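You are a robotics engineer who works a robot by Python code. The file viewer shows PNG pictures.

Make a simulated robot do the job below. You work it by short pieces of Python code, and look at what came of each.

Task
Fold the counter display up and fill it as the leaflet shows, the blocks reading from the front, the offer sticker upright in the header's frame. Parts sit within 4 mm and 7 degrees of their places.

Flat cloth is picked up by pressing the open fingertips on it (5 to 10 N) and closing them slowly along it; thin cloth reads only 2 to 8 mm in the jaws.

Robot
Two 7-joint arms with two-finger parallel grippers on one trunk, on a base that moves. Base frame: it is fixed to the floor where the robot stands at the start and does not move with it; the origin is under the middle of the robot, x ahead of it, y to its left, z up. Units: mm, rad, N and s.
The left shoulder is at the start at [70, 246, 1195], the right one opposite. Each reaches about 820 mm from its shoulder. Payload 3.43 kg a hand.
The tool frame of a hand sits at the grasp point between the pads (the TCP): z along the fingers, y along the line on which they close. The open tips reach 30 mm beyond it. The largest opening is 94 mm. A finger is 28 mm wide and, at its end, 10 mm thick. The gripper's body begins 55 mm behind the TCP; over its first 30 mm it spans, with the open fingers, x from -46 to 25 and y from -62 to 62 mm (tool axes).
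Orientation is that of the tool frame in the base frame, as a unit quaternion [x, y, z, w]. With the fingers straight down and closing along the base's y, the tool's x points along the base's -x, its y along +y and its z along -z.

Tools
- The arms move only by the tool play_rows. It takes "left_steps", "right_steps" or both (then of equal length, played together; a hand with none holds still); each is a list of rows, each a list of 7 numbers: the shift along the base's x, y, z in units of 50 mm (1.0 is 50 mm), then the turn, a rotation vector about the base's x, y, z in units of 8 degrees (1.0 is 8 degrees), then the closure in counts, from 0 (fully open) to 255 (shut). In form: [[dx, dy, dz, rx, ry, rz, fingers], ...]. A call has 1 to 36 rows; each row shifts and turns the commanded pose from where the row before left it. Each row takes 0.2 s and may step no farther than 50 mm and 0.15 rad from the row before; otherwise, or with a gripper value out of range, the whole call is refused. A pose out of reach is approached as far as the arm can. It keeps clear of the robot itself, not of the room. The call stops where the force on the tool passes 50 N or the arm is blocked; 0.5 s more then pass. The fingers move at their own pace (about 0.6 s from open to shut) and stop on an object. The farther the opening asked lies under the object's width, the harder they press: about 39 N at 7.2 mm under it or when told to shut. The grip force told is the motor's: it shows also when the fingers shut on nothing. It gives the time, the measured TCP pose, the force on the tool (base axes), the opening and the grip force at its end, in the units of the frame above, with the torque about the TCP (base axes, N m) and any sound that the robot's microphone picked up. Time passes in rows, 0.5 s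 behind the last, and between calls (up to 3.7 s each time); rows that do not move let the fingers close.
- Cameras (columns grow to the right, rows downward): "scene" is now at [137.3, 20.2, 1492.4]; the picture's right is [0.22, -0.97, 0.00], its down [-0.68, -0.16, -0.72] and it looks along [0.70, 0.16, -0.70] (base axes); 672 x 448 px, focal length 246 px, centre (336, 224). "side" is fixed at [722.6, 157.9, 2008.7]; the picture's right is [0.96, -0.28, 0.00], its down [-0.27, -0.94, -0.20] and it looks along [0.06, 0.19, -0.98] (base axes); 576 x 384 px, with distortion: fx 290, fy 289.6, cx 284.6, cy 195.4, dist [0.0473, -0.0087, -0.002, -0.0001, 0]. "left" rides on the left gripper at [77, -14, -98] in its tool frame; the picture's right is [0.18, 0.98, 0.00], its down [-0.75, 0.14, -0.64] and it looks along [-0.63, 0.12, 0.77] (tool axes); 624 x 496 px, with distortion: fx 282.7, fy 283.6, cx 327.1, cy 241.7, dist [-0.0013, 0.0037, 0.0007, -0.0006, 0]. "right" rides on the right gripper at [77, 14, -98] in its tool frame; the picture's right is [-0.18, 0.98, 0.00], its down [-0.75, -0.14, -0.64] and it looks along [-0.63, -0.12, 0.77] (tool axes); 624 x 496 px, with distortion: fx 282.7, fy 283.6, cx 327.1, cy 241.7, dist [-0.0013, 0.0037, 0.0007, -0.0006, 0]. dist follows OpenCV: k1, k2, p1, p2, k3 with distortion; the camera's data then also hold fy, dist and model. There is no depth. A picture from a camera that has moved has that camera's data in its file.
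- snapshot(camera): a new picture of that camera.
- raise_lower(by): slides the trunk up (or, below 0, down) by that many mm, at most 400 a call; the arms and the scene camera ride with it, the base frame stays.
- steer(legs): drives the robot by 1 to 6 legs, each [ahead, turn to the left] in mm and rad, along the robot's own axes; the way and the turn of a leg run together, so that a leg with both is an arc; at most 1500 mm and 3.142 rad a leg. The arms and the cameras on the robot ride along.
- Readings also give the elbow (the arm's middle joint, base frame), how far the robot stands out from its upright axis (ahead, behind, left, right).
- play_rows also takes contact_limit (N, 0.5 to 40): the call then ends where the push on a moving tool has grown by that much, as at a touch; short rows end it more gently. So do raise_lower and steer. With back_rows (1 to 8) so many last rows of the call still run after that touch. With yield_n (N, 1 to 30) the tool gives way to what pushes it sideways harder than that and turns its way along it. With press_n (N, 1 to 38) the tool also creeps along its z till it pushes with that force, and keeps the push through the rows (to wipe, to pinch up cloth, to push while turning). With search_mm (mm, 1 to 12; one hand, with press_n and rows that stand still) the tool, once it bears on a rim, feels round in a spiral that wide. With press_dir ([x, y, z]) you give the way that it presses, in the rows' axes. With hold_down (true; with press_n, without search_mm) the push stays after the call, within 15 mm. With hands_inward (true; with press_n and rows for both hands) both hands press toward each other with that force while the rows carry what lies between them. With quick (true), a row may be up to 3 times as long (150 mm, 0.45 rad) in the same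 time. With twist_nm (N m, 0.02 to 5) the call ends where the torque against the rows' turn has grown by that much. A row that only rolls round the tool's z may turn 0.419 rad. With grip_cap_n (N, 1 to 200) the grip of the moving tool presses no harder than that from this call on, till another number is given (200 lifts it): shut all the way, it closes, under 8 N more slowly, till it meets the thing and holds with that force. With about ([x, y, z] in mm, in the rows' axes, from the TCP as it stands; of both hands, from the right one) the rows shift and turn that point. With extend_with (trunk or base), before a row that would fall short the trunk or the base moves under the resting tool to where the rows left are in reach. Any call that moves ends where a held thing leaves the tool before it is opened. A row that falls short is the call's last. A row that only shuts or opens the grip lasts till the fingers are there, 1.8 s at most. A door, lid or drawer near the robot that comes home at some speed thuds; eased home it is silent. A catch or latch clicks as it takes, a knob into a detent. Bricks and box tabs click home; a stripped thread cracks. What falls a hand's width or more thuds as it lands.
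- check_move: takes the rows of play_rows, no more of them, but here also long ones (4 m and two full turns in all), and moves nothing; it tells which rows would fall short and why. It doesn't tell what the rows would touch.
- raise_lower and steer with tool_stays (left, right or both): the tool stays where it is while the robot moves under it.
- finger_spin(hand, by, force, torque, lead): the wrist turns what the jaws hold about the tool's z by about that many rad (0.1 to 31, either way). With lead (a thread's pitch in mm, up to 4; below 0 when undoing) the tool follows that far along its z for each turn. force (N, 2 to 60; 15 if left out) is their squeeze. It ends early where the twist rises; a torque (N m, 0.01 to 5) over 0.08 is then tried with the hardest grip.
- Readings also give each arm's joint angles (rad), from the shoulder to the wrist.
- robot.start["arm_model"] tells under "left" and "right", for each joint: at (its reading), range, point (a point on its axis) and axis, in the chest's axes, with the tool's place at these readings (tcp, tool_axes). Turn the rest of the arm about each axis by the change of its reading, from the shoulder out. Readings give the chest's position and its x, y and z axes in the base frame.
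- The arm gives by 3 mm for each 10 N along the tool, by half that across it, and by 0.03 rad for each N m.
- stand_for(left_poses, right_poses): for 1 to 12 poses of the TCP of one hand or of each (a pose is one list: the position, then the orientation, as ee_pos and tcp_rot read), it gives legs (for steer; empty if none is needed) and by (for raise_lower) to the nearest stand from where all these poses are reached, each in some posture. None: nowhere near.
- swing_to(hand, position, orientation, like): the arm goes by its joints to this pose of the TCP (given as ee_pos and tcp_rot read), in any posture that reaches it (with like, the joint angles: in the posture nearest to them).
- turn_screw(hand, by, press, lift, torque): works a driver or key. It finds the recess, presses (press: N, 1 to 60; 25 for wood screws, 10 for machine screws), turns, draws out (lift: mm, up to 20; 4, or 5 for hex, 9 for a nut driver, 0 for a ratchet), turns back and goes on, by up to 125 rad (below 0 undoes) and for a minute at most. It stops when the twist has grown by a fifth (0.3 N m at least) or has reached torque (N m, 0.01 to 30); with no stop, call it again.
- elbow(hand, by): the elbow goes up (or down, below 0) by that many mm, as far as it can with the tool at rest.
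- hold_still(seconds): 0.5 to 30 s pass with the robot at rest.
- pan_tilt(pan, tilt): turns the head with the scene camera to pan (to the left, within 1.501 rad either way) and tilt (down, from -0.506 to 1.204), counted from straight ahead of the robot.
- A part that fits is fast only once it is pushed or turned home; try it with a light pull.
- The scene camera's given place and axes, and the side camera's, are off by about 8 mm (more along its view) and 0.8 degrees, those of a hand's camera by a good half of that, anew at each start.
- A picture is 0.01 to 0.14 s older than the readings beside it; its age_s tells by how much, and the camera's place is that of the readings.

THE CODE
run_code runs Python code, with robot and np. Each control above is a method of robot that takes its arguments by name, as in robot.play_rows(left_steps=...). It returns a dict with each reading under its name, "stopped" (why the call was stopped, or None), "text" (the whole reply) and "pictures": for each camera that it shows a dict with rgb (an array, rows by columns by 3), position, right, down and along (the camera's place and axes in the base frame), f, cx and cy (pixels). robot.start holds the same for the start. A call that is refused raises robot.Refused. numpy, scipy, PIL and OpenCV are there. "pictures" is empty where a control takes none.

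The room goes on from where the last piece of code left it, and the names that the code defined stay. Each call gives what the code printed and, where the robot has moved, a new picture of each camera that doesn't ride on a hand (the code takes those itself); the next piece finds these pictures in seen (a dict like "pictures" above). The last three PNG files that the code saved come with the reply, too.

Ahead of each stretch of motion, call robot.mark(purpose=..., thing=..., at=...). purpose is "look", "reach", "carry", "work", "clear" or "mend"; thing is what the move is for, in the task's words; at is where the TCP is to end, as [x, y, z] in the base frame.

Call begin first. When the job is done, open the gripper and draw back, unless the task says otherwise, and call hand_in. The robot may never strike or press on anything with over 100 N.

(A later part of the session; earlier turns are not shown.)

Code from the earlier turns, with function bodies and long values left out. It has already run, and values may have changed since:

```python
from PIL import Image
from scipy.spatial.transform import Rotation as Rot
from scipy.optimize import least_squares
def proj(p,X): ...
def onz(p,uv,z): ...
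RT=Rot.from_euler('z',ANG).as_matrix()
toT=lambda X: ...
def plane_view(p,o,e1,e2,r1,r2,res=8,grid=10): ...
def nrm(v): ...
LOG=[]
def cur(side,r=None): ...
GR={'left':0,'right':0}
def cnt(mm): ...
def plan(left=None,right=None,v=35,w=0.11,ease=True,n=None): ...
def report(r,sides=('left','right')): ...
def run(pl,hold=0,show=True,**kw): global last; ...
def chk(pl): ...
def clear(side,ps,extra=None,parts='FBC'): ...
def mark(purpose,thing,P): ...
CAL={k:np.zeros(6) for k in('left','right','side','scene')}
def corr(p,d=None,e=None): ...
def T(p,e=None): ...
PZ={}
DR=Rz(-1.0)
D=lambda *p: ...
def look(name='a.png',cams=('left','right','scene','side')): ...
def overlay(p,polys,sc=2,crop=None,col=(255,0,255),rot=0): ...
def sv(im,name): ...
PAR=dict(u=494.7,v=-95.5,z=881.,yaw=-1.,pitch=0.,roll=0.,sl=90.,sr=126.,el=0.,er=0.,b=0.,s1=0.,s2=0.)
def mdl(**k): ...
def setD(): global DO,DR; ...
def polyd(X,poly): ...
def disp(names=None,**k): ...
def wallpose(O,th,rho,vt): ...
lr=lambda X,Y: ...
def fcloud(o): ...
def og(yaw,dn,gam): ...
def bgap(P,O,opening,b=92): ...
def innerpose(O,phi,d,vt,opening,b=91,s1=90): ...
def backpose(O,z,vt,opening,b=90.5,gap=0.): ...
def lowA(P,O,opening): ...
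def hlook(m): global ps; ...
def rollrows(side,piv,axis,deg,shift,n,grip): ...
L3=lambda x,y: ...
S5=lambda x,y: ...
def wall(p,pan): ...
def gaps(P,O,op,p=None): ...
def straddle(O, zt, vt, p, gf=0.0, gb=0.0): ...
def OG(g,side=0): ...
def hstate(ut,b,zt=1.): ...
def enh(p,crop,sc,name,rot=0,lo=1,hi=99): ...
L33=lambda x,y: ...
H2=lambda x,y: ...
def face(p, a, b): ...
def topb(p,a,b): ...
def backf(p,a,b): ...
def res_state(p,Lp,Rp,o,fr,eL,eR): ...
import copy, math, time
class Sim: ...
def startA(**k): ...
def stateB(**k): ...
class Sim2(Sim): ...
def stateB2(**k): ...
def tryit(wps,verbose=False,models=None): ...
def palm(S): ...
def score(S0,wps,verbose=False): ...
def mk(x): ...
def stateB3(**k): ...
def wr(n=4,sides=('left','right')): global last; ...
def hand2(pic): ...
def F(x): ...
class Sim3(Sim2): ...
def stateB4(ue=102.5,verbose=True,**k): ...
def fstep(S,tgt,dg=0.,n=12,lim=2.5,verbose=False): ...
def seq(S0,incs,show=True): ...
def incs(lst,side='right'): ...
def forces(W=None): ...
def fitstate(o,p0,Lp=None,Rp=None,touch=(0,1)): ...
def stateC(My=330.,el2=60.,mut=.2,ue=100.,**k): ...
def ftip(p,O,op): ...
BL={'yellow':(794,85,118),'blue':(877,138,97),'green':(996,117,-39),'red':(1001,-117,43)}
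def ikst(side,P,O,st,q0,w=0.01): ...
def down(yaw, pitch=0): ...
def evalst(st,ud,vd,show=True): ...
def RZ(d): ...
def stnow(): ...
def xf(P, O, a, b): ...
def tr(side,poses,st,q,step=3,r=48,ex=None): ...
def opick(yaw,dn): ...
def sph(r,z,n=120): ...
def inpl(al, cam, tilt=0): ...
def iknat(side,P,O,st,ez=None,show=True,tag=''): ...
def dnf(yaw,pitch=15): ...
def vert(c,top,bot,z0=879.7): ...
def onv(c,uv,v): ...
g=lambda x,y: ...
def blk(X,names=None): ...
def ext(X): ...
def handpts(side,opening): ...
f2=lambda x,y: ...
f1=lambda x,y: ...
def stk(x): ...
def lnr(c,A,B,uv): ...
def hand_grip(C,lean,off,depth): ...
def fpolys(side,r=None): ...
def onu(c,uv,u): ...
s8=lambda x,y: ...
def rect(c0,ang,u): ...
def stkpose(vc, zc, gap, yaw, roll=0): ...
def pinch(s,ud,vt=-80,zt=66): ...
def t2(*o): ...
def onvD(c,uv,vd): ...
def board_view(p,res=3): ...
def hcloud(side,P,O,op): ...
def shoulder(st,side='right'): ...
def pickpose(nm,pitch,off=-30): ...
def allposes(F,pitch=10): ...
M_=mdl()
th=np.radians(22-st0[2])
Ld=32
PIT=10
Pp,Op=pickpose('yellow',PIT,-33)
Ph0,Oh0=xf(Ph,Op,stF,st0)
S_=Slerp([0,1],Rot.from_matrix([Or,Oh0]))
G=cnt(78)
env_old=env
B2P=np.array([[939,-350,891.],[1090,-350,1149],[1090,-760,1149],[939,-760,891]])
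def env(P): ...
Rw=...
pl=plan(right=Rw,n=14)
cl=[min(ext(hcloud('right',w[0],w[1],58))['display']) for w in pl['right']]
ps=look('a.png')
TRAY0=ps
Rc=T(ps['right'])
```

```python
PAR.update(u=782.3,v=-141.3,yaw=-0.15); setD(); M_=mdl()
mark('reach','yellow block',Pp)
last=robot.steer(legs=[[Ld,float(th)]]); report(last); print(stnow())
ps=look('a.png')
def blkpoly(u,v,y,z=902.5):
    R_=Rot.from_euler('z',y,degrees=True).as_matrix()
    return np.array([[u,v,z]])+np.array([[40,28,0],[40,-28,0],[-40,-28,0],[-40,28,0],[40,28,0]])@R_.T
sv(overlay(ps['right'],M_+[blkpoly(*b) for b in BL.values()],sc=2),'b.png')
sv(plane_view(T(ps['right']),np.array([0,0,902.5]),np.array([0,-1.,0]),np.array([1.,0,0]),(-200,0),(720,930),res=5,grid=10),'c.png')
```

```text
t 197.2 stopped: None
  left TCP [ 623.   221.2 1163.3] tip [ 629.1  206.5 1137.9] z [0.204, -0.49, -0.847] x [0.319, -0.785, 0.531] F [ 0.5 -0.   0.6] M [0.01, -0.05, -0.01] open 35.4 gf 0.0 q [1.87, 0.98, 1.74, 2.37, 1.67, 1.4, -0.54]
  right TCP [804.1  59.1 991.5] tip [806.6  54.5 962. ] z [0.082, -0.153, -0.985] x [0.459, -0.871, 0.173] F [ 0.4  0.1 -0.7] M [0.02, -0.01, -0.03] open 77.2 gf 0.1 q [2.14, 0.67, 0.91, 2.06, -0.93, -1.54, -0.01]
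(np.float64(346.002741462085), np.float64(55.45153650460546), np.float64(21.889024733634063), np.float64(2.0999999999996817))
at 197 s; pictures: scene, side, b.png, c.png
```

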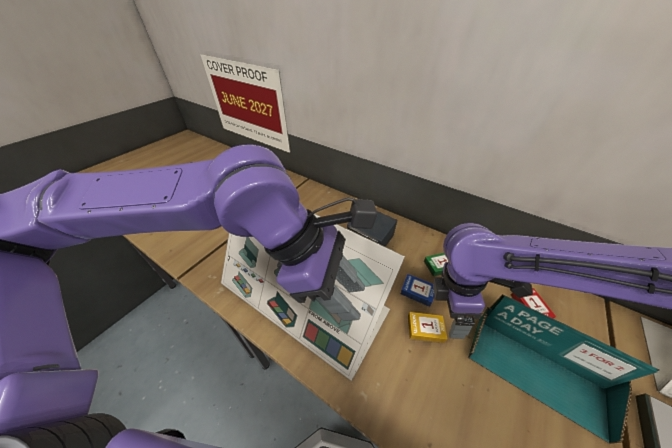

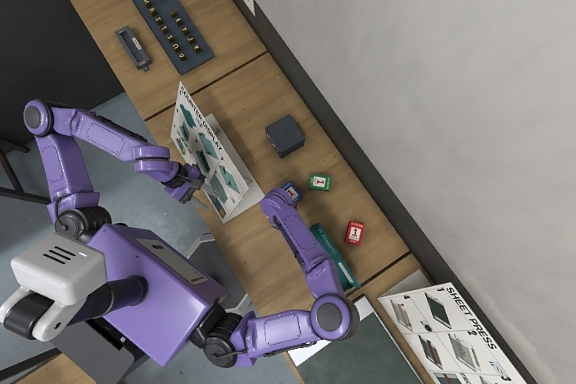

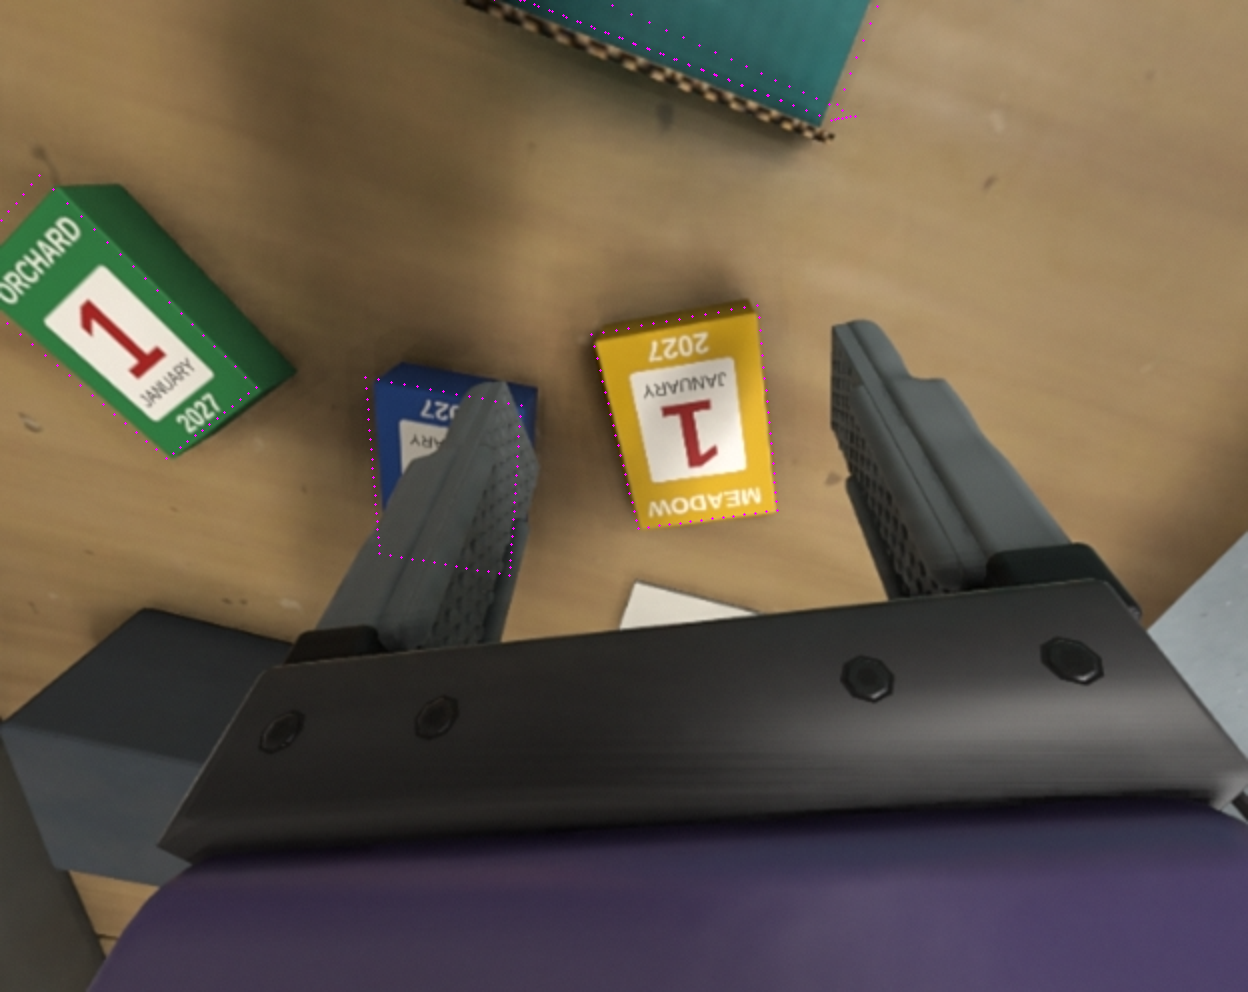

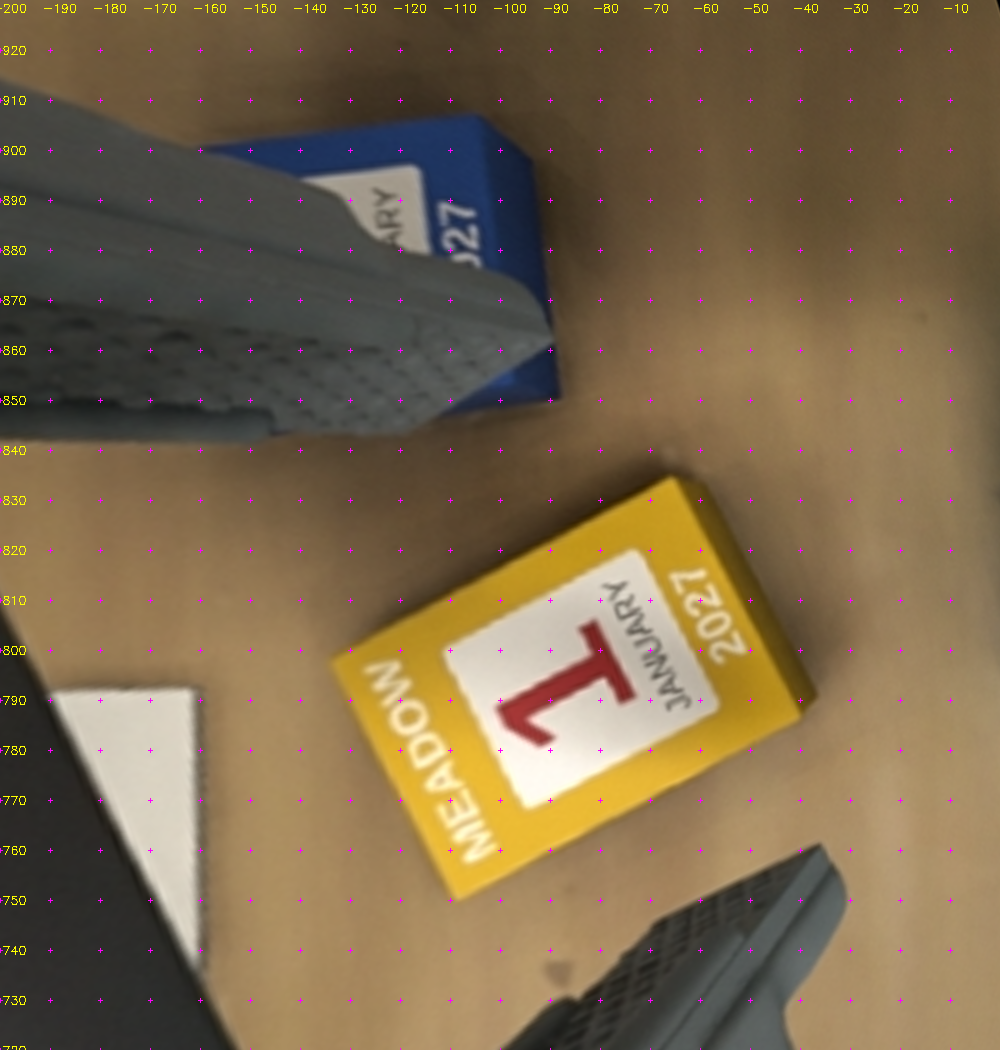

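```python
Ra,Rb=T(TRAY0['right']),T(ps['right'])
print(Ra['position'],Rb['position'],Rb['f'],CAL)
Image.fromarray(TRAY0['right']['rgb'][200:320,250:370]).resize((960,960),Image.BICUBIC).save('a.png')
Image.fromarray(ps['right']['rgb'][0:120,310:430]).resize((960,960),Image.BICUBIC).save('b.png')
Image.fromarray(ps['right']['rgb'][140:280,280:410]).resize((130*8,140*8),Image.BICUBIC).save('c.png')
```

```text
[ 738.2 -175.2 1092.4] [ 823.3    4.8 1092. ] 282.7 {'left': array([-0.3, -2. , -2.9,  3.6,  5.2, -6.5]), 'right': array([ -2.4,  -1.9,   7.5,   3.2, -10.5,  -6.3]), 'side': array([-0.2,  1.8,  8.5, -1.9,  0.1,  1.3]), 'scene': array([  1.5,   4.9,   5.8, -13.4,   0.3,  -3.5])}
at 197 s; pictures: a.png, b.png, c.png
```

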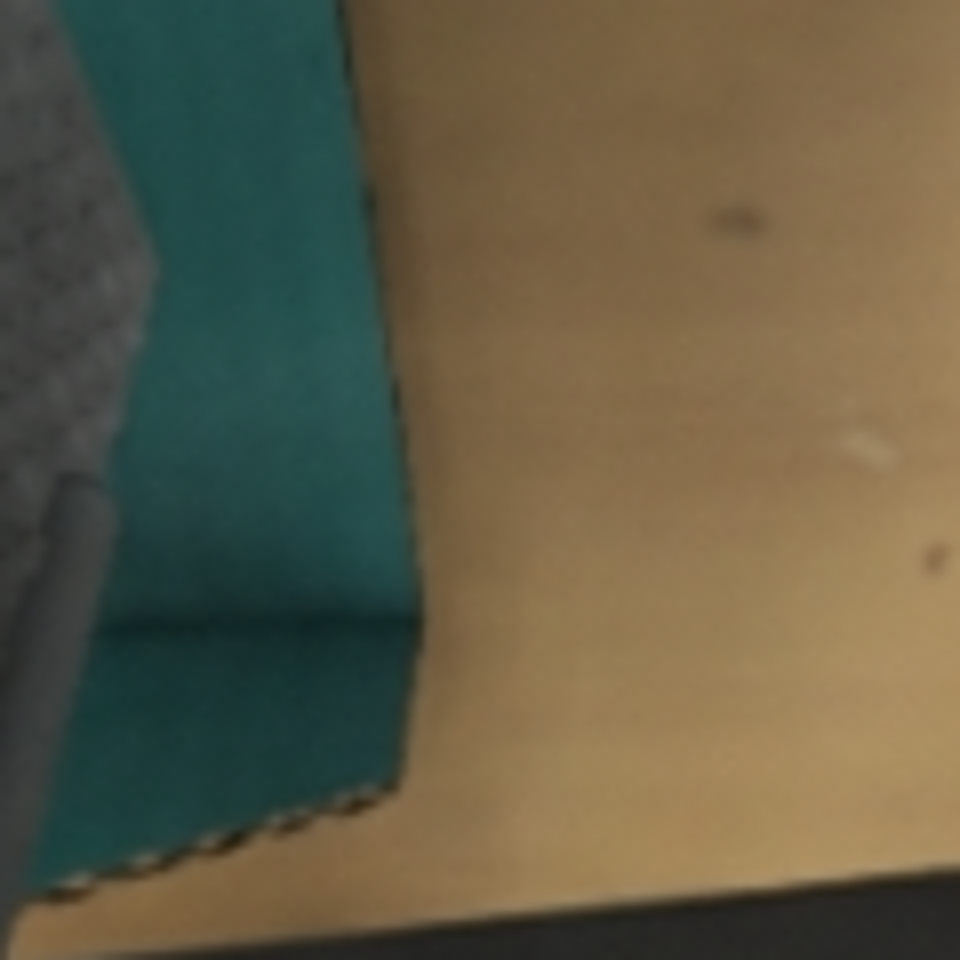

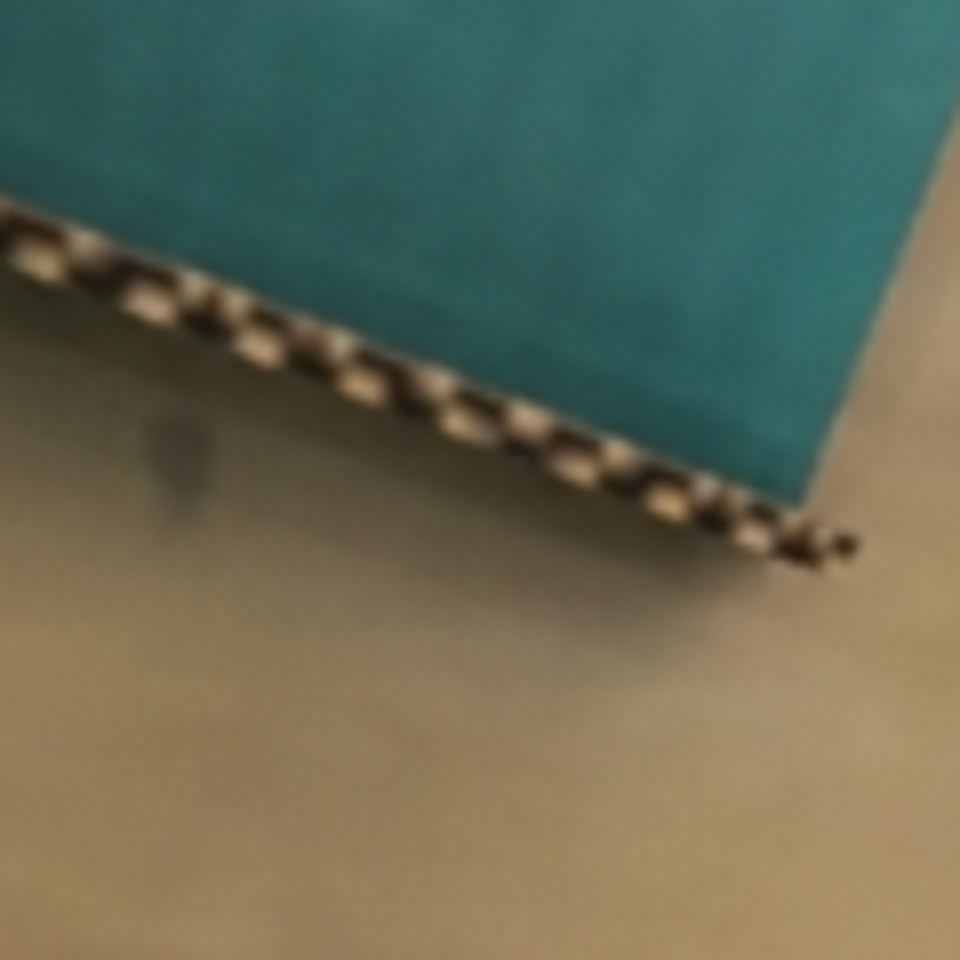

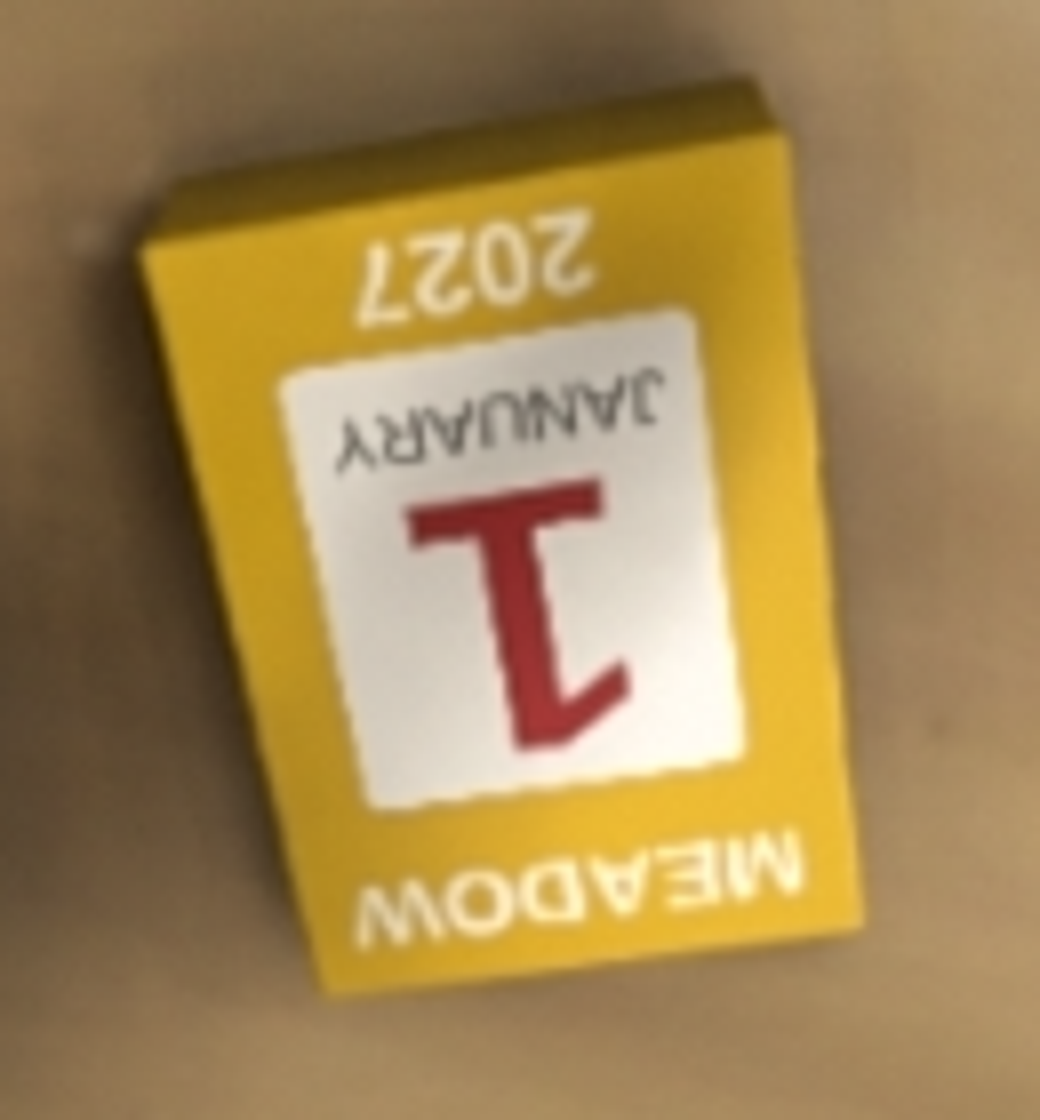

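```python
print(t2((Ra,(358,255.1)),(Rb,(498,59.7))))
print(t2((Ra,(366.4,269.3)),(Rb,(493.8,91.3))))
print('wall top',t2((Ra,(250+398/8-.5,200+788/8-.5)),(Rb,(310+855/8-.5,535/8-.5))))
yc=[(280+141/8-.5,140+245/8-.5),(280+790/8-.5,140+128/8-.5),(280+865/8-.5,140+928/8-.5),(280+323/8-.5,140+998/8-.5)]
for z in [902.5,900,898,896]:
    Q=np.array([np.ravel(onz(Rb,uv,z)) for uv in yc]); print(z,[round(np.linalg.norm(Q[i]-Q[(i+1)%4]),1) for i in range(4)],Q.mean(0).round(1))
yb=[(280+175/8-.5,140+180/8-.5),(280+752/8-.5,140+72/8-.5)]
for z in [880,878,876,874]:
    Q=np.array([np.ravel(onz(Rb,uv,z)) for uv in yb]); print(z,round(np.linalg.norm(Q[0]-Q[1]),1),Q.round(1).tolist())
print(np.array([np.ravel(onz(Rb,uv,898)) for uv in yc]).round(1))
print(PZ if np.size(PZ)<20 else '')
```

```text
(array([731.3, -34.6, 872.5]), [array([-0.3, -0.1]), array([0.3, 0.3])])
(array([723.7, -18.4, 872.6]), [array([-0.2, -0.1]), array([0.2, 0.2])])
wall top (array([784.8, -12.8, 903.8]), [array([-0.8, -0.3]), array([0.9, 1.1])])
902.5 [np.float64(54.9), np.float64(78.3), np.float64(54.6), np.float64(78.1)] [792.7  86.5 902.5]
900 [np.float64(55.6), np.float64(79.4), np.float64(55.3), np.float64(79.1)] [792.2  87.6 900. ]
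898 [np.float64(56.2), np.float64(80.2), np.float64(55.8), np.float64(79.9)] [791.9  88.5 898. ]
896 [np.float64(56.8), np.float64(81.0), np.float64(56.4), np.float64(80.7)] [791.6  89.3 896. ]
880 53.9 [[835.0, 65.2, 880.0], [787.6, 39.6, 880.0]]
878 54.4 [[835.1, 65.7, 878.0], [787.2, 39.9, 878.0]]
876 54.9 [[835.2, 66.3, 876.0], [786.9, 40.2, 876.0]]
874 55.4 [[835.3, 66.9, 874.0], [786.6, 40.5, 874.0]]
[[835.4  66.4 898. ]
 [785.9  39.8 898. ]
 [748.5 110.8 898. ]
 [797.9 136.9 898. ]]
{}
at 197 s; pictures: none, as the robot has not moved
```

```python
Pr,Or=cur('right'); op=last['right_opening']
Image.fromarray(ps['right']['rgb'][140:300,200:500]).resize((1500,800),Image.BICUBIC).save('a.png')
for e,nm in [(None,'cal'),(np.zeros(6),'nominal')]:
    c=T(ps['right'],e)
    print(nm,((c['position']-Pr)@Or).round(1))
    for x in (14,-14):
        print('  ',x,[np.ravel(proj(c,Pr+Or@np.array([x,y,30]))).round(1).tolist() for y in (-op/2,op/2)])
for e,nm in [(None,'cal'),(np.zeros(6),'nominal')]:
    a_,b_=T(TRAY0['right'],e),T(ps['right'],e)
    print(nm,t2((a_,(358,255.1)),(b_,(498,59.7))))
```

```text
cal [ 73.5   8.2 -89.1]
   14 [[257.3, 189.6], [423.2, 161.8]]
   -14 [[275.0, 235.0], [421.8, 213.7]]
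nominal [ 73.5   8.2 -89.1]
   14 [[257.3, 189.6], [423.2, 161.8]]
   -14 [[275.0, 235.0], [421.8, 213.7]]
cal (array([731.3, -34.6, 872.5]), [array([-0.3, -0.1]), array([0.3, 0.3])])
nominal (array([731.3, -34.6, 872.5]), [array([-0.3, -0.1]), array([0.3, 0.3])])
at 197 s; pictures: a.png
```

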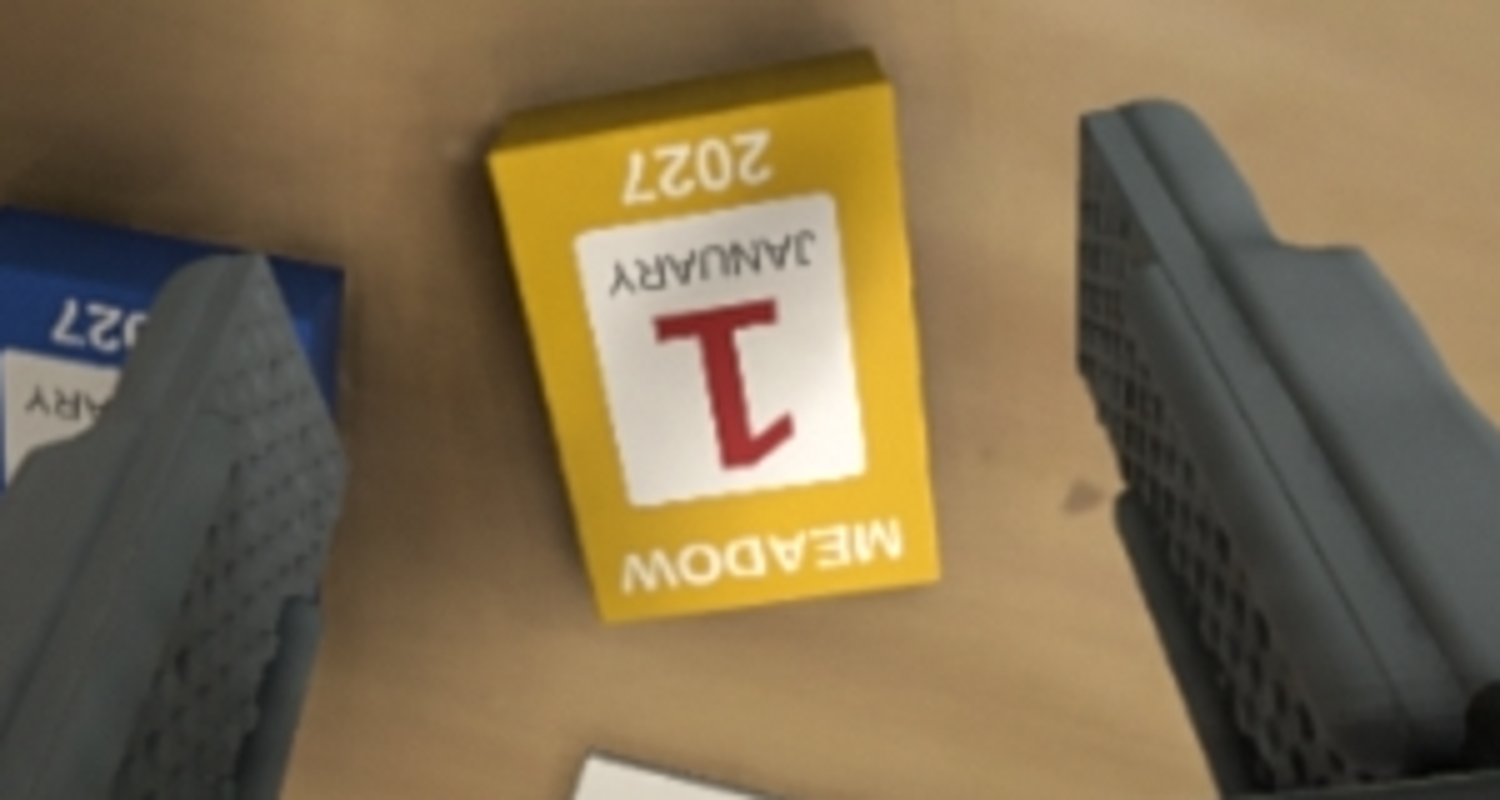

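```python
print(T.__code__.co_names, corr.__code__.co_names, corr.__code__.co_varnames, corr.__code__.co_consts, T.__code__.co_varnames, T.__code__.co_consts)
raw=ps['right']; print(raw.keys())
def toolcam(c,Pr,Or):
    return (c['position']-Pr)@Or, Or.T@np.column_stack([c['right'],c['down'],c['along']])
cN=dict(raw); 
for k in ['position','right','down','along']: cN[k]=toT(np.array(raw[k]))
print('nominal',toolcam(cN,Pr,Or))
cC=T(raw); print('cal',toolcam(cC,Pr,Or))
obsF=[((14,-op/2),(251.9,190.1)),((-14,-op/2),(268.9,232.5)),((14,op/2),(415.5,163.1)),((-14,op/2),(415.1,212.5))]
for base,nm in [(cC,'cal rot'),(cN,'nominal rot')]:
    def f(x):
        c=dict(base); c['position']=Pr+Or@x[:3]
        return np.concatenate([np.ravel(proj(c,Pr+Or@np.array([a/14*x[3],b,30])))-uv for (a,b),uv in obsF])
    r=least_squares(f,[75,12,-95,14]); print(nm,r.x.round(2),r.fun.round(2))
```

```text
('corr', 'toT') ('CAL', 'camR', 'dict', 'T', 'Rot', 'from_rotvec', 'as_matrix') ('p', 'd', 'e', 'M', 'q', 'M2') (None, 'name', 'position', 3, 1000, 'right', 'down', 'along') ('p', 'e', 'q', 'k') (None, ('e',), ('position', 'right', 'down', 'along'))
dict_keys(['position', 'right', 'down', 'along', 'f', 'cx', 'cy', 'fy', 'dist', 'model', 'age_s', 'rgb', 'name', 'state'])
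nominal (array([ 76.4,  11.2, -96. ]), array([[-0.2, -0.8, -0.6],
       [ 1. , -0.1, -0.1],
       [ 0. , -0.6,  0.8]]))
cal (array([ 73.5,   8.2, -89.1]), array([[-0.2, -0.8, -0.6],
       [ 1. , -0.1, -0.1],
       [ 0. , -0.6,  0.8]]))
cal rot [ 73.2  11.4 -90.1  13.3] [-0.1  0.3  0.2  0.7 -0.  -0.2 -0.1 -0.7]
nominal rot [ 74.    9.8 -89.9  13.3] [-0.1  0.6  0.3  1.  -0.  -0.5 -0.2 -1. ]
at 197 s; pictures: none, as the robot has not moved
```

```python
Mt=toolcam(cC,Pr,Or)[1]
CALold=copy.deepcopy(CAL)
CAL['right']=CAL['right']+np.r_[Mt.T@np.array([-0.3,3.2,-1.0]),0,0,0]
Rb=T(ps['right']); Ra=T(TRAY0['right']); print(toolcam(Rb,Pr,Or)[0])
print(t2((Ra,(358,255.1)),(Rb,(498,59.7))))
def fitblk(c,uvs,idx,x0,z=None,L=80,W=56):
    # idx: 0 foot-right,1 foot-left,2 top-left,3 top-right (reading from the foot)
    C=np.array([[-L/2,-W/2],[-L/2,W/2],[L/2,W/2],[L/2,-W/2]])
    def f(x):
        R_=Rot.from_euler('z',x[2],degrees=True).as_matrix()[:2,:2]
        zz=x[3] if z is None else z
        return np.concatenate([np.ravel(proj(c,np.r_[x[:2]+R_@C[i],zz]))-uv for i,uv in zip(idx,uvs)]+[[0.001*(x[3]-899)]])
    r=least_squares(f,list(x0)+[899]); return r.x.round(1),np.abs(r.fun).max().round(2)
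print('yellow',fitblk(Rb,yc,[0,1,2,3],BL['yellow']))
print('green',fitblk(Rb,[(56/2,186/2),(258/2,390/2),(175/2,458/2)],[3,0,1],BL['green']))
print('blue foot-right',np.ravel(onz(Rb,(378/2,380/2),899)))
```

```text
[ 73.2  11.4 -90.2]
(array([728.4, -35.3, 874.6]), [array([-0.6, -0.3]), array([0.6, 0.7])])
yellow (array([788.9,  87.3, 118. , 899.1]), np.float64(0.18))
green (array([997.7, 119.5, -40.2, 896.2]), np.float64(1.17))
blue foot-right [904.7 104.3 899. ]
at 197 s; pictures: none, as the robot has not moved
```

```python
BL.update(yellow=(788.9,87.3,118),blue=(872.3,140.7,97.1),green=(996,118,-40))
def pickpose(nm,pitch,off=-33,zt=880.5):
    u,v,y=BL[nm]; O=down(y,-pitch)
    tp_=np.array([u+off*np.cos(np.radians(y)),v+off*np.sin(np.radians(y)),zt+13.3*np.sin(np.radians(abs(pitch)))])
    return tp_-O[:,2]*30,O
Pp,Op=pickpose('yellow',PIT)
Pr,Or=cur('right')
pl=plan(right=[(Pp+np.array([0,0,35]),Op,cnt(72)),(Pp,Op,cnt(70))],n=7)
print(Pp); clear('right',pl['right'],ext)
mark('reach','yellow block',Pp)
run(pl)
ps=look('a.png')
Image.fromarray(ps['right']['rgb'][::-1,::-1]).resize((1248,992),Image.BICUBIC).save('b.png')
```

```text
[801.9  62.8 912.4]
right clearance {('F', 'blocks'): (6.0, 7), ('B', 'board'): (37.9, 3), ('F', 'display'): (43.2, 5), ('F', 'table'): (1.4, 7), ('B', 'blocks'): (51.1, 7), ('C', 'display'): (52.9, 7)}
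t 199.0 stopped: None
  left TCP [ 621.9  221.5 1163.4] tip [ 628.   206.7 1138. ] z [0.203, -0.492, -0.847] x [0.318, -0.785, 0.532] F [ 0.6  0.2 -0.4] M [-0.01, 0.01, 0.02] open 35.4 gf 0.0 q [1.87, 0.98, 1.73, 2.37, 1.67, 1.4, -0.54]
  right TCP [805.2  63.7 911.9] tip [807.6  59.1 882.4] z [0.079, -0.156, -0.985] x [0.457, -0.872, 0.175] F [-0.3 -0.1  1.2] M [0.03, 0.03, 0.01] open 70.2 gf 0.2 q [1.96, 0.6, 0.86, 2.01, -1.14, -1.38, 0.01]
  >> right joints allow a turn about the tool's z of: [4.014, -3.142]
at 199 s; pictures: scene, side, b.png
```

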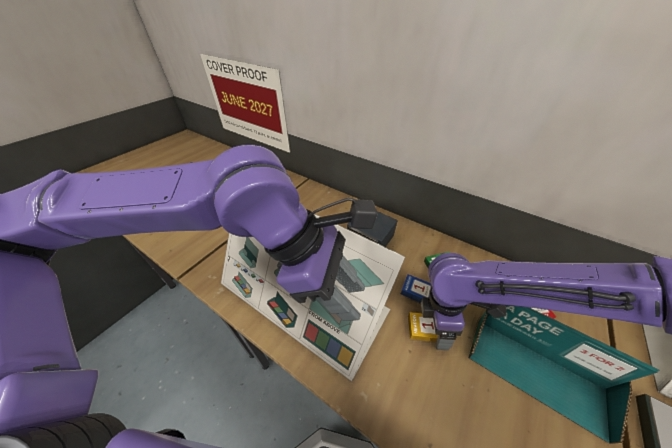

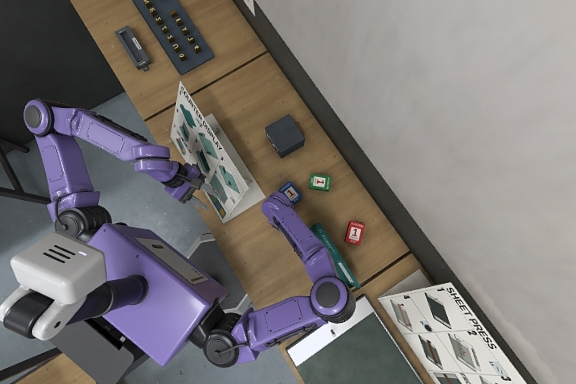

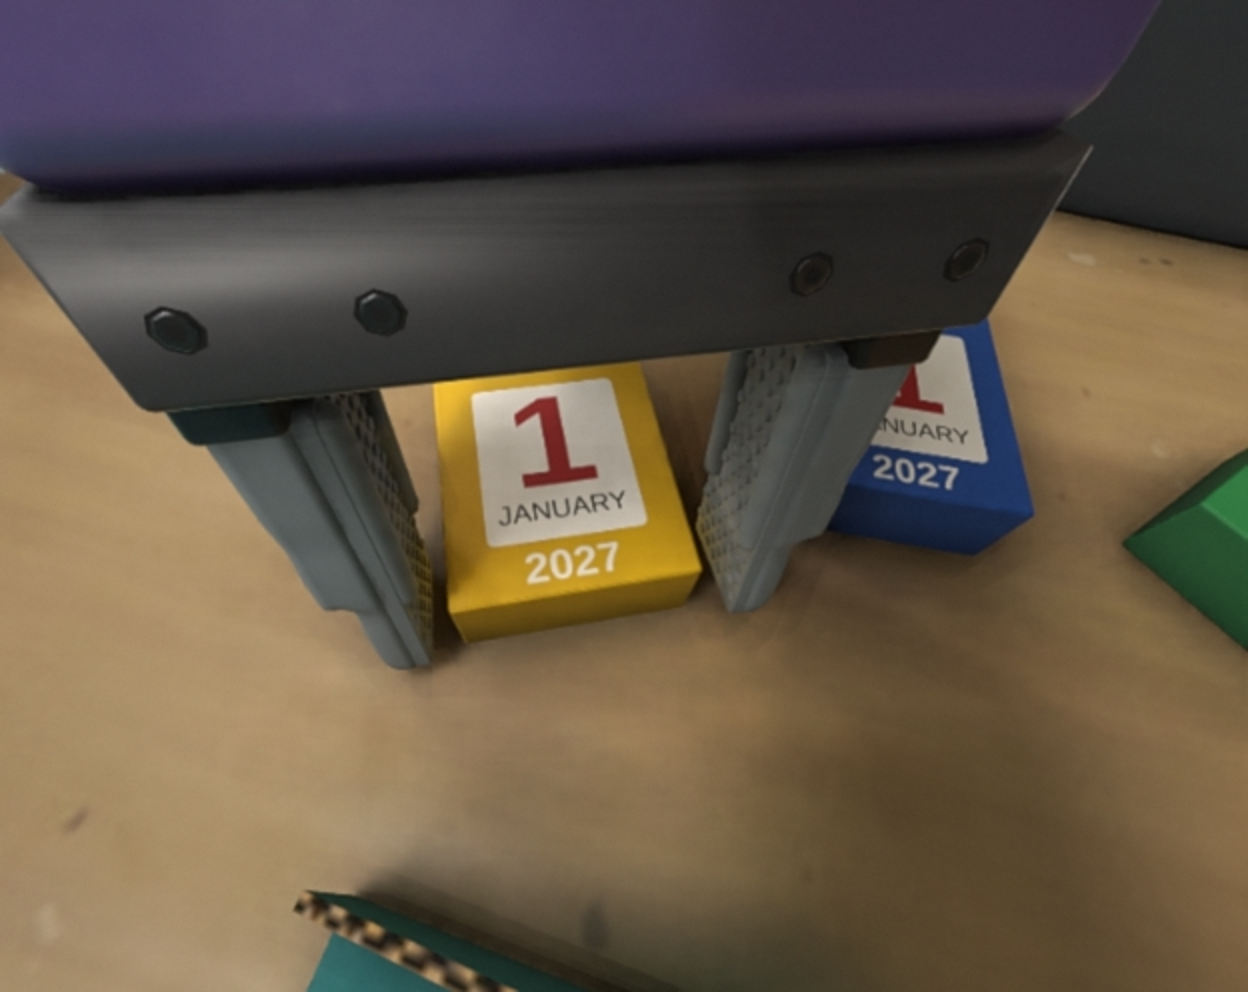

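```python
mark('reach','yellow block',Pp)
last=robot.play_rows(right_steps=[[0,0,0,0,0,0,255]]); GR['right']=255.0; report(last)
ps=look('a.png'); YG=ps
Image.fromarray(ps['right']['rgb'][150:330,250:430]).resize((1080,1080),Image.BICUBIC).save('b.png')
```

```text
t 200.0 stopped: None
  left TCP [ 621.8  221.5 1163.4] tip [ 627.9  206.7 1138. ] z [0.203, -0.492, -0.847] x [0.318, -0.785, 0.532] F [ 0.4 -0.4  0.7] M [-0.04, 0.01, -0.01] open 35.4 gf 0.0 q [1.87, 0.98, 1.73, 2.37, 1.67, 1.4, -0.54]
  right TCP [805.2  63.8 911.7] tip [807.6  59.2 882.2] z [0.079, -0.156, -0.985] x [0.459, -0.871, 0.175] F [-0.4 -0.7  0.3] M [0.0, 0.04, 0.0] open 55.1 gf 39.3 q [1.96, 0.61, 0.86, 2.01, -1.14, -1.38, 0.0]
  >> left_mean force: [0.17, 0.13, -0.08]
  >> right_mean force: [-0.08, -0.14, 0.19]
  >> right joints allow a turn about the tool's z of: [4.014, -3.142]
at 200 s; pictures: scene, side, b.png
```

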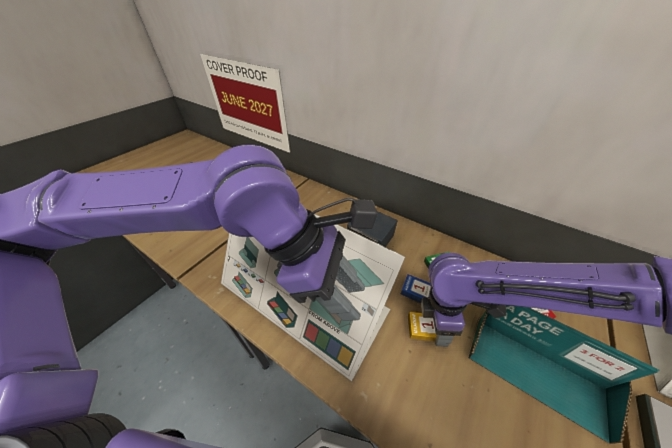

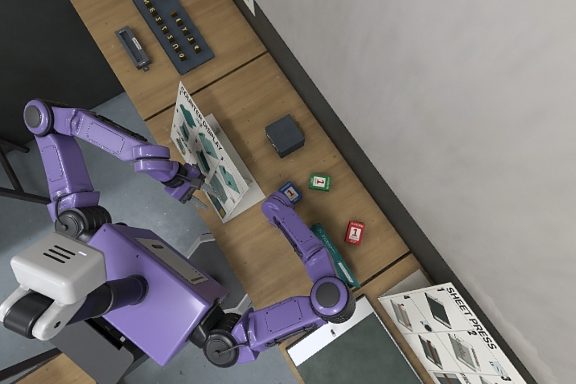

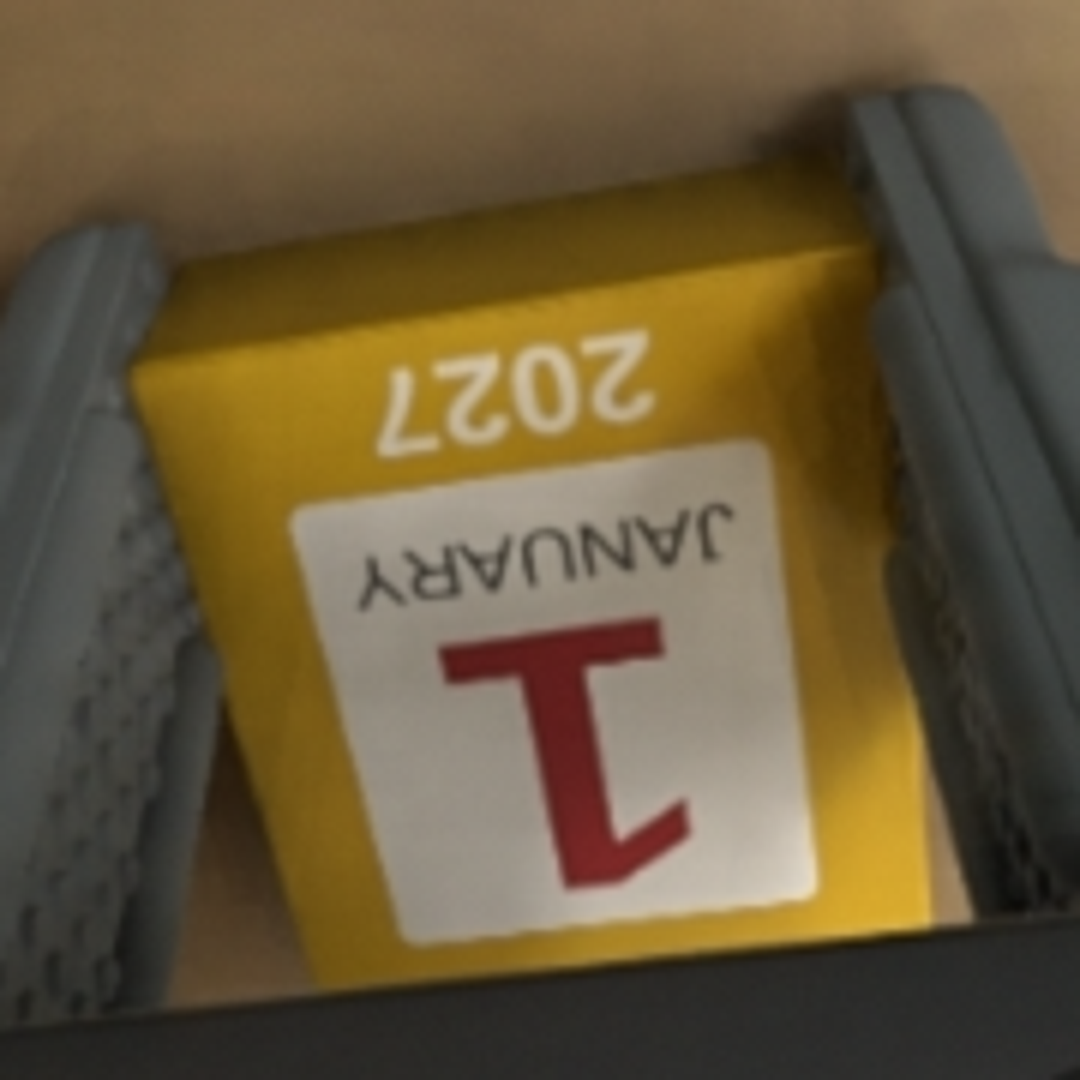

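```python
def px(x,y,o=(250,150),s=6): return (o[0]+x/s-.5,o[1]+y/s-.5)
Rc=T(ps['right']); Pr,Or=cur('right')
for z in [902,900,898,896]:
    a_,b_=np.ravel(onz(Rc,px(130,370),z)),np.ravel(onz(Rc,px(880,245),z))
    c_,d_=np.ravel(onz(Rc,px(318,988),z)),np.ravel(onz(Rc,px(932,928),z))
    fwd=-nrm(Or[:,0]*[1,1,0]); lft=np.cross([0,0,1],fwd); tp_=Pr+Or[:,2]*30
    print(z,[((p_-tp_)@np.column_stack([fwd,lft])).round(1).tolist() for p_ in (a_,b_,c_,d_)])
for z in [880,878,876,874]:
    a_=np.ravel(onz(Rc,px(172,268),z)); b_=np.ravel(onz(Rc,px(770,162),z)); print(z,((a_-tp_)@np.column_stack([fwd,lft])).round(1),((b_-tp_)@np.column_stack([fwd,lft])).round(1))
```

```text
902 [[-6.9, -22.5], [-7.2, 31.3], [54.1, -22.6], [55.1, 31.7]]
900 [[-6.1, -23.2], [-6.4, 31.6], [56.0, -23.3], [57.0, 32.0]]
898 [[-5.3, -23.9], [-5.7, 31.9], [57.8, -24.0], [58.9, 32.3]]
896 [[-4.6, -24.5], [-4.9, 32.2], [59.7, -24.6], [60.8, 32.6]]
880 [ -6.7 -23.7] [-7.2 26.4]
878 [ -6.1 -24.3] [-6.6 26.5]
876 [ -5.4 -24.9] [-5.9 26.7]
874 [ -4.8 -25.5] [-5.3 26.9]
at 200 s; pictures: none, as the robot has not moved
```

```python
print(type(raw['state']), list(raw['state'].keys())[:40] if isinstance(raw['state'],dict) else raw['state'])
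rows_=[]
for i,e in enumerate(LOG):
    if e.get('name')=='right':
        s=e['state']
        P_=np.array(s['right_ee_pos']); O_=Rot.from_quat(s['right_tcp_rot']).as_matrix()
        Mc=np.column_stack([e['right'],e['down'],e['along']])
        rows_.append((i,s.get('time_s'),((np.array(e['position'])-P_)@O_).round(1),O_.T@Mc))
M0=Rot.from_matrix(np.array([r[3] for r in rows_])).mean()
for r in rows_[-22:]: print(r[0],r[1],r[2],np.degrees((Rot.from_matrix(r[3])*M0.inv()).as_rotvec()).round(2))
print(np.mean([r[2] for r in rows_],0),np.std([r[2] for r in rows_],0))
```

```text
<class 'dict'> ['stopped', 'text', 'time_s', 'left_ee_pos', 'left_tcp_rot', 'left_wrist_force', 'left_wrist_torque', 'left_opening', 'left_gripper_force', 'left_joint angles', 'left_elbow', 'right_ee_pos', 'right_tcp_rot', 'right_wrist_force', 'right_wrist_torque', 'right_opening', 'right_gripper_force', 'right_joint angles', 'right_elbow', 'trunk travel left (down, up)', 'robot x, y, heading', 'stands out', 'chest position', 'chest axes', 'head pan, tilt', 'pictures']
186 147.8 [ 77.4  13.3 -97.4] [ 0.1 -0.1  0. ]
190 153.3 [ 76.1  14.5 -96.9] [ 0.1  0.2 -0. ]
197 155.0 [ 77.1  14.1 -97.6] [-0.   0.1  0.1]
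204 155.0 [ 77.1  14.1 -97.6] [-0.   0.1  0.1]
208 156.9 [ 77.1  14.4 -97.5] [0.1 0.1 0. ]
212 157.4 [ 77.1  13.9 -97.6] [-0.1  0.1 -0.1]
216 161.3 [ 76.2  14.9 -96.9] [-0.  0. -0.]
220 163.9 [ 77.7  14.  -96.3] [-0.  0.  0.]
224 164.8 [ 77.7  14.1 -96.3] [-0.   0.   0.1]
228 170.2 [ 78.5  13.6 -94.5] [ 0.1 -0.1  0.1]
232 174.2 [ 76.   12.6 -96. ] [-0.  0.  0.]
236 177.2 [ 76.1  12.6 -95.9] [-0.  -0.   0.1]
240 178.6 [ 76.9  14.2 -97.6] [ 0.1 -0.  -0.1]
244 182.5 [ 76.2  13.7 -97.6] [ 0.1  0.1 -0.1]
248 185.7 [ 80.   13.3 -95.6] [-0.2 -0.   0. ]
252 187.6 [ 77.7  12.6 -96.6] [-0.1  0.1  0.1]
256 189.6 [ 76.5  14.5 -96.4] [ 0. -0. -0.]
260 192.2 [ 79.   14.5 -97. ] [-0.  -0.  -0.1]
264 195.5 [ 76.6  14.6 -96.9] [-0.   0.1  0.1]
268 197.2 [ 76.4  11.2 -96. ] [ 0.1 -0.   0.1]
272 199.0 [ 76.8  14.4 -98.3] [ 0.1  0.  -0.1]
276 200.0 [ 76.   15.  -97.4] [-0.1  0.   0.1]
[ 76.8  14.3 -97. ] [1.  1.  0.8]
at 200 s; pictures: none, as the robot has not moved
```

```python
CAL.update(CALold)
Ms=[]
for e in LOG:
    if e.get('name')=='right':
        O_=RT.T@Rot.from_quat(e['state']['right_tcp_rot']).as_matrix() if np.allclose(toT(np.array([1.,0,0])),RT.T@np.array([1.,0,0])) else None
        c=T(e); Ms.append(O_.T@np.column_stack([c['right'],c['down'],c['along']]))
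MHE=Rot.from_matrix(np.array(Ms)).mean().as_matrix()
def handpose(e):
    return toT(np.array(e['state']['right_ee_pos'])), RT.T@Rot.from_quat(e['state']['right_tcp_rot']).as_matrix()
def HC(e,phe=None):
    P_,O_=handpose(e); c=dict(T(e)); Mw=O_@MHE
    c['position']=P_+O_@(PHE if phe is None else phe); c['right'],c['down'],c['along']=Mw[:,0],Mw[:,1],Mw[:,2]; return c
e268=LOG[268]; P_,O_=handpose(e268)
r=least_squares(lambda x:np.concatenate([np.ravel(proj(HC(e268,x[:3]),P_+O_@np.array([a/14*x[3],b,30])))-uv for (a,b),uv in obsF]),[73,11,-90,13.5]); print(r.x,r.fun)
PHE=r.x[:3]
Rc=HC(ps['right']); Pr,Or=handpose(ps['right']); print(Pr,cur('right')[0])
fwd=-nrm(Or[:,0]*[1,1,0]); lft=np.cross([0,0,1],fwd); tp_=Pr+Or[:,2]*30
for z in [902,900,898]:
    pts=[np.ravel(onz(Rc,px(*q_),z)) for q_ in [(130,370),(880,245),(318,988),(932,928)]]
    print(z,[((p_-tp_)@np.column_stack([fwd,lft])).round(1).tolist() for p_ in pts])
for z in [880,878,876,874]:
    a_=np.ravel(onz(Rc,px(172,268),z)); b_=np.ravel(onz(Rc,px(770,162),z)); print(z,((a_-tp_)@np.column_stack([fwd,lft])).round(1),((b_-tp_)@np.column_stack([fwd,lft])).round(1))
print('yellow by hover',fitblk(HC(e268),yc,[0,1,2,3],BL['yellow']),fitblk(T(e268),yc,[0,1,2,3],BL['yellow']))
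```

```text
[ 73.2  11.1 -90.1  13.3] [-0.1  0.2  0.2  0.7 -0.  -0.2 -0.1 -0.7]
[805.2  63.8 911.7] [805.2  63.8 911.7]
902 [[-7.9, -26.4], [-8.3, 26.8], [52.5, -26.4], [53.3, 27.3]]
900 [[-7.1, -27.1], [-7.6, 27.1], [54.4, -27.1], [55.1, 27.6]]
898 [[-6.3, -27.8], [-6.8, 27.4], [56.2, -27.8], [57.0, 27.9]]
880 [ -7.6 -27.8] [-8.2 21.9]
878 [ -7.  -28.3] [-7.6 22.1]
876 [ -6.3 -28.9] [-6.9 22.2]
874 [ -5.7 -29.5] [-6.3 22.4]
yellow by hover (array([788.8,  87.3, 118. , 899. ]), np.float64(0.17)) (array([791.9,  88.4, 118. , 898.2]), np.float64(0.18))
at 200 s; pictures: none, as the robot has not moved
```

```python
BLKT=Or.T@(Or[:,2]*30-7.0*fwd+np.array([0,0,-5.0]))   # foot-bottom-centre in tool frame
BLKR=Or.T@np.column_stack([fwd,lft,[0,0,1]])
print(BLKT)
for c,nm in [(HC(TRAY0['right']),'hc'),(T(TRAY0['right']),'t')]:
    im=plane_view(c,np.array([0,0,879.8]),np.array([0,-1.,0]),np.array([1.,0,0]),(0,240),(765,900),res=5,grid=10)
    sv(im,'a.png' if nm=='hc' else 'b.png')
def blockpts(P,O,bt=None,br=None):
    bt=BLKT if bt is None else bt; br=BLKR if br is None else br
    g=np.array([[a,b,c] for a in np.linspace(0,80,9) for b in np.linspace(-27.8,27.8,7) for c in (0,22)])
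    return P+(bt+g@br.T)@O.T
```

```text
[ 6.  -0.  36.1]
at 200 s; pictures: a.png, b.png
```

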